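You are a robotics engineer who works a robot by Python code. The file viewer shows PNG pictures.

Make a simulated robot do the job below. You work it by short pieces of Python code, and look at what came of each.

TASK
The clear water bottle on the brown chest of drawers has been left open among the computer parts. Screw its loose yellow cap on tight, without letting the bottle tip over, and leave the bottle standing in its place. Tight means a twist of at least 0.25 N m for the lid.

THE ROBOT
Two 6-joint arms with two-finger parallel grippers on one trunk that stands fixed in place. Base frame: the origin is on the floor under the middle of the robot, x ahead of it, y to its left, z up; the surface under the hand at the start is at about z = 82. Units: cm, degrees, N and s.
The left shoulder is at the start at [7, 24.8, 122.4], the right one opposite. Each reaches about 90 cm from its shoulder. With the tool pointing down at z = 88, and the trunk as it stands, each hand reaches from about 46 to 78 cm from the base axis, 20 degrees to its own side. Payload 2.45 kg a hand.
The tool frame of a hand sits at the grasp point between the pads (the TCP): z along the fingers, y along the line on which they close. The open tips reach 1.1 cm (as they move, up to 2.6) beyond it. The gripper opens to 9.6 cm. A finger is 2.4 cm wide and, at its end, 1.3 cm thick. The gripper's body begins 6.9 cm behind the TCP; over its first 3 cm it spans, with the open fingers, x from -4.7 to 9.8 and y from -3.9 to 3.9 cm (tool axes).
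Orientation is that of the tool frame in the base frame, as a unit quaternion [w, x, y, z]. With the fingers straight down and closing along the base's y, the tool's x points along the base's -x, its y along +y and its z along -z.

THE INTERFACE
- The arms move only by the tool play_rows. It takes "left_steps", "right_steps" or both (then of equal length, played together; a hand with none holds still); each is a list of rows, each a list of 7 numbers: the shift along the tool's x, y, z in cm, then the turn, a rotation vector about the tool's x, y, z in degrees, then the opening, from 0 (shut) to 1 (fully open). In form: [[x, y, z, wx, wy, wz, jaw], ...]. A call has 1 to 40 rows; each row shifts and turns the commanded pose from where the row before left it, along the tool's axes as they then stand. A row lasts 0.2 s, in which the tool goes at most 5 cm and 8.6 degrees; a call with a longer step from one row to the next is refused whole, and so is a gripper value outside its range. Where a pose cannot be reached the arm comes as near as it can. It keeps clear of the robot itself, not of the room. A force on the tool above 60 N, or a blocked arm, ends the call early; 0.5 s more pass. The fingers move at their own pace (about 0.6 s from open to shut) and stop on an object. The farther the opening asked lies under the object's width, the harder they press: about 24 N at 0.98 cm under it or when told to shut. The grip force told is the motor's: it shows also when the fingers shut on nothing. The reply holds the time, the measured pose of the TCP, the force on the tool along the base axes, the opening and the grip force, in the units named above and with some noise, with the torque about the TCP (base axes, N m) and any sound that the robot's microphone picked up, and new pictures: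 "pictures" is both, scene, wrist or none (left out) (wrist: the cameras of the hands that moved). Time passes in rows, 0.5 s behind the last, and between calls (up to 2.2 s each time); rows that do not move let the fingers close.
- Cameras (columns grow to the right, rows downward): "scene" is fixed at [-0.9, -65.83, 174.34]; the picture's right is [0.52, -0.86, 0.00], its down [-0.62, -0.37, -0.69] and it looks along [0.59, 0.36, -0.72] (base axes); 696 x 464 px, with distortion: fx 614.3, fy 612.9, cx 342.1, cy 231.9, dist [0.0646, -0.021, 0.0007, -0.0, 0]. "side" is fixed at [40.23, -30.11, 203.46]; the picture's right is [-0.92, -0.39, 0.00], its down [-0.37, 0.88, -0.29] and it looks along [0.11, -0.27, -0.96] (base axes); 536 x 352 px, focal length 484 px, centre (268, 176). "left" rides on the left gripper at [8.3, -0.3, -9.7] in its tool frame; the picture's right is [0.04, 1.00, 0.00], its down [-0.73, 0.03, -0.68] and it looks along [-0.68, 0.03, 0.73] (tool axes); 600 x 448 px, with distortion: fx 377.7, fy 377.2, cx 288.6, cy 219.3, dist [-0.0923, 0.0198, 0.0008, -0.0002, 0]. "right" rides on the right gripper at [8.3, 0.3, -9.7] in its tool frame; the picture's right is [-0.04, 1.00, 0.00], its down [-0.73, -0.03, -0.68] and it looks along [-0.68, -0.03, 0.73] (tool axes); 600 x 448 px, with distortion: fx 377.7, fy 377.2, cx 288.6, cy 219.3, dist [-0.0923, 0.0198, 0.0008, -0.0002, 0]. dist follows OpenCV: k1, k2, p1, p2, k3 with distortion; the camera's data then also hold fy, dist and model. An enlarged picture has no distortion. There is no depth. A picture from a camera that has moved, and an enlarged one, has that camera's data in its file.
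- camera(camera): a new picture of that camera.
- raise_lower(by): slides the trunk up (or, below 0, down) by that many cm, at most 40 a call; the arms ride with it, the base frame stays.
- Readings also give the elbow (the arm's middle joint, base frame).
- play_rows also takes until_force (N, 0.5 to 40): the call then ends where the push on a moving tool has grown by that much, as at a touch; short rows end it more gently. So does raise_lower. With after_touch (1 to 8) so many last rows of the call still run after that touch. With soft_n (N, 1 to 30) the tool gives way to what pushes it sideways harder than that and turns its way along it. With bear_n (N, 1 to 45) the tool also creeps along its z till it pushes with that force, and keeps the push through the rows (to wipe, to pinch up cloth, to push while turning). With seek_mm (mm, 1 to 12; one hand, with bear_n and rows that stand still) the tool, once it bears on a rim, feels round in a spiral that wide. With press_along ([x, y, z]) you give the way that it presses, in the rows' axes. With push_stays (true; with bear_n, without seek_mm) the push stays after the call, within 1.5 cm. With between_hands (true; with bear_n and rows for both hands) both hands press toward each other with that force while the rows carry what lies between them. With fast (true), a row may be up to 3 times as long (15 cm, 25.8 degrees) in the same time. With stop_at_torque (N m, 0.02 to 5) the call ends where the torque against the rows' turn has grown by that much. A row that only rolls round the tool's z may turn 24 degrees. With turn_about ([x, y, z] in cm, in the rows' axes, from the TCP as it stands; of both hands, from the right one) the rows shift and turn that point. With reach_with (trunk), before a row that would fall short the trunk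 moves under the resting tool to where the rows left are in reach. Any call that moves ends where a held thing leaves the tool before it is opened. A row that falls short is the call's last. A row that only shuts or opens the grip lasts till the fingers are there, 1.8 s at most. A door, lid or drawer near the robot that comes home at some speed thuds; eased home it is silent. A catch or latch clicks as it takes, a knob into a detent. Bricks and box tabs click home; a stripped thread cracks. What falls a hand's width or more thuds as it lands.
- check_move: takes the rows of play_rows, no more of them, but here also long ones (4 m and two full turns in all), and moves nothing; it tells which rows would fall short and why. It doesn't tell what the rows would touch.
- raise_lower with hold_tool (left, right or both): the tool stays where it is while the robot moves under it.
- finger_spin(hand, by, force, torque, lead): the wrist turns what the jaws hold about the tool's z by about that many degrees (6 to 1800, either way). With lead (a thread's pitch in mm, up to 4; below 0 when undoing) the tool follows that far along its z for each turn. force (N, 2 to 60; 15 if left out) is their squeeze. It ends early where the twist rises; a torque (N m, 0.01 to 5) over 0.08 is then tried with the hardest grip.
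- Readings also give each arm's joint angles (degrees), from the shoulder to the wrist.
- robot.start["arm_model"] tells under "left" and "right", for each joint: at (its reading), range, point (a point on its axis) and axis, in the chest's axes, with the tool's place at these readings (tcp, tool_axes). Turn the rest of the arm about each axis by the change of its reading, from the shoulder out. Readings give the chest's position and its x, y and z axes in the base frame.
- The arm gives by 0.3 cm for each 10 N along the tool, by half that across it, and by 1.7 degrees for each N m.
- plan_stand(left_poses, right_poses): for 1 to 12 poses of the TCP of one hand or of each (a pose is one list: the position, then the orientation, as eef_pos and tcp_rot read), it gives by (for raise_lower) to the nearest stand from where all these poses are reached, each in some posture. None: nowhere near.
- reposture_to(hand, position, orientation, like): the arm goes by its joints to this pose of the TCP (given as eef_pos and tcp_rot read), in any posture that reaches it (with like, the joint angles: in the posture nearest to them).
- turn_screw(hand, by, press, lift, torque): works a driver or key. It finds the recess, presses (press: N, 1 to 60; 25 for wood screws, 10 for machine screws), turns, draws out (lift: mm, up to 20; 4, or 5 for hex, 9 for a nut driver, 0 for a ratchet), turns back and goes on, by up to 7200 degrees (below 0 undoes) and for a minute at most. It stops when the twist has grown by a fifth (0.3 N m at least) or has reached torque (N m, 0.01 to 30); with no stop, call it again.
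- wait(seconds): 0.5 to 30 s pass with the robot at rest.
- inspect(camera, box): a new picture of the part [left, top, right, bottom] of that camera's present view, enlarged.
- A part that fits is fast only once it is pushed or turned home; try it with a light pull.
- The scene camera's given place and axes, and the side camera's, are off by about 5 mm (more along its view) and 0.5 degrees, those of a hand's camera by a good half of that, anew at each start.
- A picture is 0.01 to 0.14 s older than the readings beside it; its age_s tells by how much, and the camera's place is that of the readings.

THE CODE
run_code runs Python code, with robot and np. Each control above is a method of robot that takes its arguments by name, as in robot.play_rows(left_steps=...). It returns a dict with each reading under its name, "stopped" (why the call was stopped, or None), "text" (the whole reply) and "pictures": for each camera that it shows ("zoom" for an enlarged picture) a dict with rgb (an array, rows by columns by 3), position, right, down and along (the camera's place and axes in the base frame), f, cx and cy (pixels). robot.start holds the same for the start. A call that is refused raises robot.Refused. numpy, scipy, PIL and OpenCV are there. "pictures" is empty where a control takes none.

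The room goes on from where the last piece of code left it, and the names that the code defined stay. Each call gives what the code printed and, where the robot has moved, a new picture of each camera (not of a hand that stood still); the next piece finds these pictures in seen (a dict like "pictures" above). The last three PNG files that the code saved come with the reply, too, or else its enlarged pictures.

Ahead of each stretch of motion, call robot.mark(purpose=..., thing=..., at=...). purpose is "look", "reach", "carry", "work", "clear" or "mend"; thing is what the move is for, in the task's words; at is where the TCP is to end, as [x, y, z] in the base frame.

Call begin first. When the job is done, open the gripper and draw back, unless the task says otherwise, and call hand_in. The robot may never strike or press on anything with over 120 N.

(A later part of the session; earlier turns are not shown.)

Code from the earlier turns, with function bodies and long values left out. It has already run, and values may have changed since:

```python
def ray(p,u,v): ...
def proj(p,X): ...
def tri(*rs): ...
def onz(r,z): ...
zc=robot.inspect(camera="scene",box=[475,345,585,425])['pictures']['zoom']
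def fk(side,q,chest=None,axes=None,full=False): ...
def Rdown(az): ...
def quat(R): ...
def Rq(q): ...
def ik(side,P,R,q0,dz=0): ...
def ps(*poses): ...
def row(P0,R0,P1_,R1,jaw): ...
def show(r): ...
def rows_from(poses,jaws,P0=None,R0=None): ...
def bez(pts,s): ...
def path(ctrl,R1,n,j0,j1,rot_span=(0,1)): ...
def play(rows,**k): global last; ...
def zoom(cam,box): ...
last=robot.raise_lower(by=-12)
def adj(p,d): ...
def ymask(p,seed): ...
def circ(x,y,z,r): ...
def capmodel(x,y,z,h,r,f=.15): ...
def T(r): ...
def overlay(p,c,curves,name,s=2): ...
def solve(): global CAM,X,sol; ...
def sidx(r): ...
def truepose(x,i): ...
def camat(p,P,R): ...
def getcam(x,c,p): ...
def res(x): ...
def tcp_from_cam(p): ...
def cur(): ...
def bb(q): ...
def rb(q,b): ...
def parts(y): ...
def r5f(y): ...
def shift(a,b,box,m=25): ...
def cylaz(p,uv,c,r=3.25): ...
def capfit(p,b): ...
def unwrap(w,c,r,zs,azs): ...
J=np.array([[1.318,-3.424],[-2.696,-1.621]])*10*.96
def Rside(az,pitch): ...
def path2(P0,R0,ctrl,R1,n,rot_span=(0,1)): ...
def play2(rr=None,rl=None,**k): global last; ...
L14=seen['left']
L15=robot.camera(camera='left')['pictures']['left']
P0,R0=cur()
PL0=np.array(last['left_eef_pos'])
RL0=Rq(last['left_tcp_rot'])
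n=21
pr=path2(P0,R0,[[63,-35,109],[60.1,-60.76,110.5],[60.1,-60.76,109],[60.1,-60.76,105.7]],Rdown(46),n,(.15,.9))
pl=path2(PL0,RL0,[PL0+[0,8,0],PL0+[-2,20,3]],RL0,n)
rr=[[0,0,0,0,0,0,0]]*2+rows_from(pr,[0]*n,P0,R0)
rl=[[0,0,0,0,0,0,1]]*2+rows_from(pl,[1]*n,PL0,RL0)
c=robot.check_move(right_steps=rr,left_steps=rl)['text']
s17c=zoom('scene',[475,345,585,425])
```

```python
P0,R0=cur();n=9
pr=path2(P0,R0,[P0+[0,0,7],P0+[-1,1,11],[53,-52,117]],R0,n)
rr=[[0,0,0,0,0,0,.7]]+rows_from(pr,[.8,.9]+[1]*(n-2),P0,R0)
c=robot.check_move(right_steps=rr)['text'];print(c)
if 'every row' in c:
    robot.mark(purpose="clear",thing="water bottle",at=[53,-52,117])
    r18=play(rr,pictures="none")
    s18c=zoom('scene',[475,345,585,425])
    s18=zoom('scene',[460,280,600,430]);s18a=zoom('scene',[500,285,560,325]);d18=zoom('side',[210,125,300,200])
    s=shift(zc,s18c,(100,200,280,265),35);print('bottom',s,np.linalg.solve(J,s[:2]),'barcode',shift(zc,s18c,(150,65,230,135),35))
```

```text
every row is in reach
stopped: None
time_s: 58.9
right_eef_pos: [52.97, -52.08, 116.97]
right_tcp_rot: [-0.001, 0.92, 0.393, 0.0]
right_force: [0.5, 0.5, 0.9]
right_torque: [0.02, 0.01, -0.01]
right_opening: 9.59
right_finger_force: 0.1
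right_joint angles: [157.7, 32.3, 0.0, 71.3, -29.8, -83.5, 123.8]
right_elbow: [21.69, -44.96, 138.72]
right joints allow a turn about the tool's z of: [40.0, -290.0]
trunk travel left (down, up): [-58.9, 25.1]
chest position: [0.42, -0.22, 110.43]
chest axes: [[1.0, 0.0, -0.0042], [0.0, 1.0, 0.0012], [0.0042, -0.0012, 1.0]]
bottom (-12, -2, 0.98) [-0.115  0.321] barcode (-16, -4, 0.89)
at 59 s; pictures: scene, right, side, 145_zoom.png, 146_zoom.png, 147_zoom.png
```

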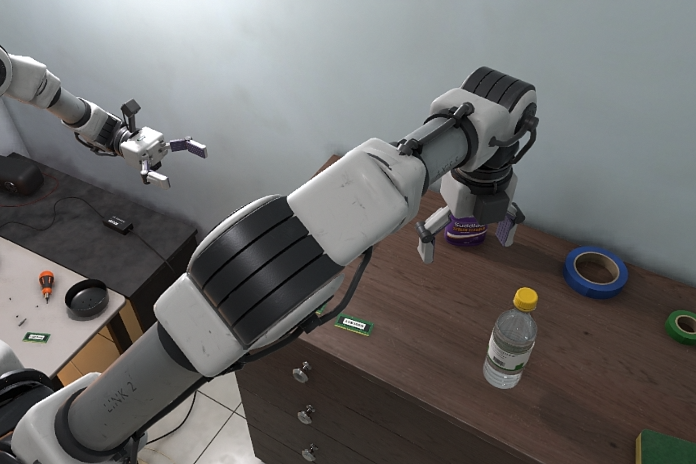

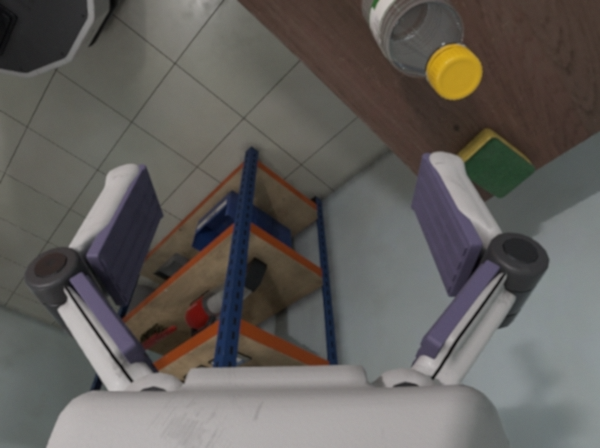

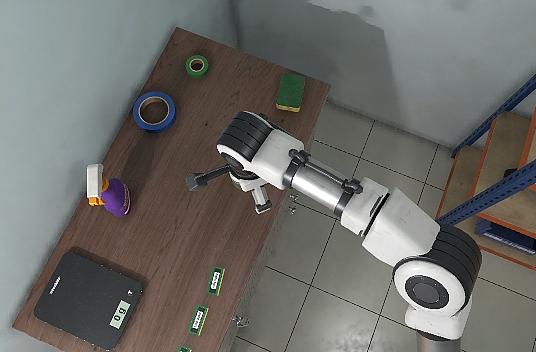

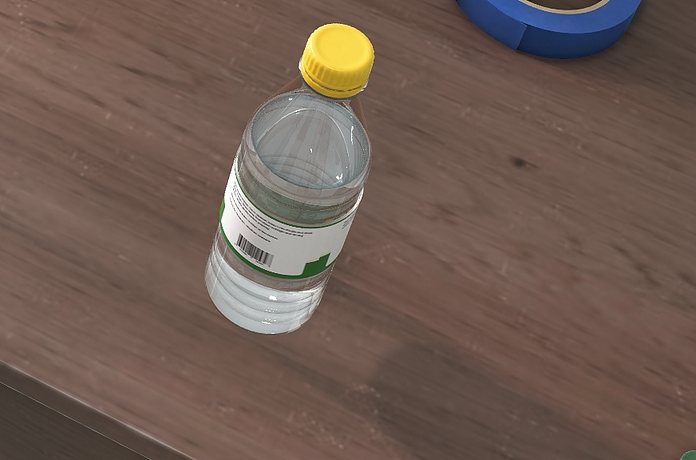

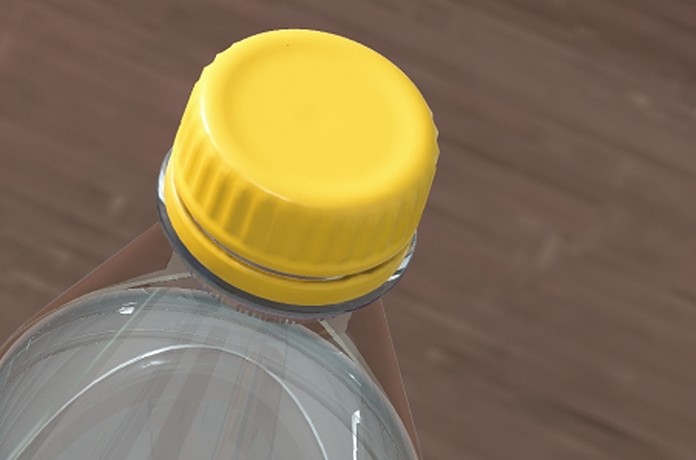

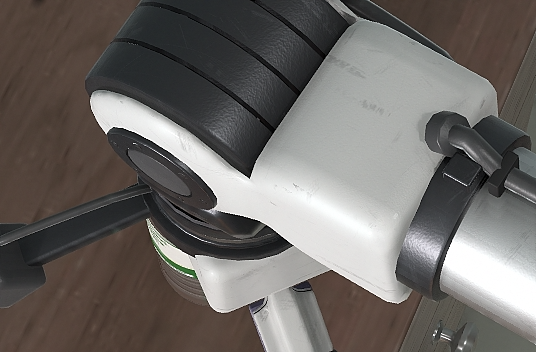

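Request:
hand_in()

```text
Handed in.
```

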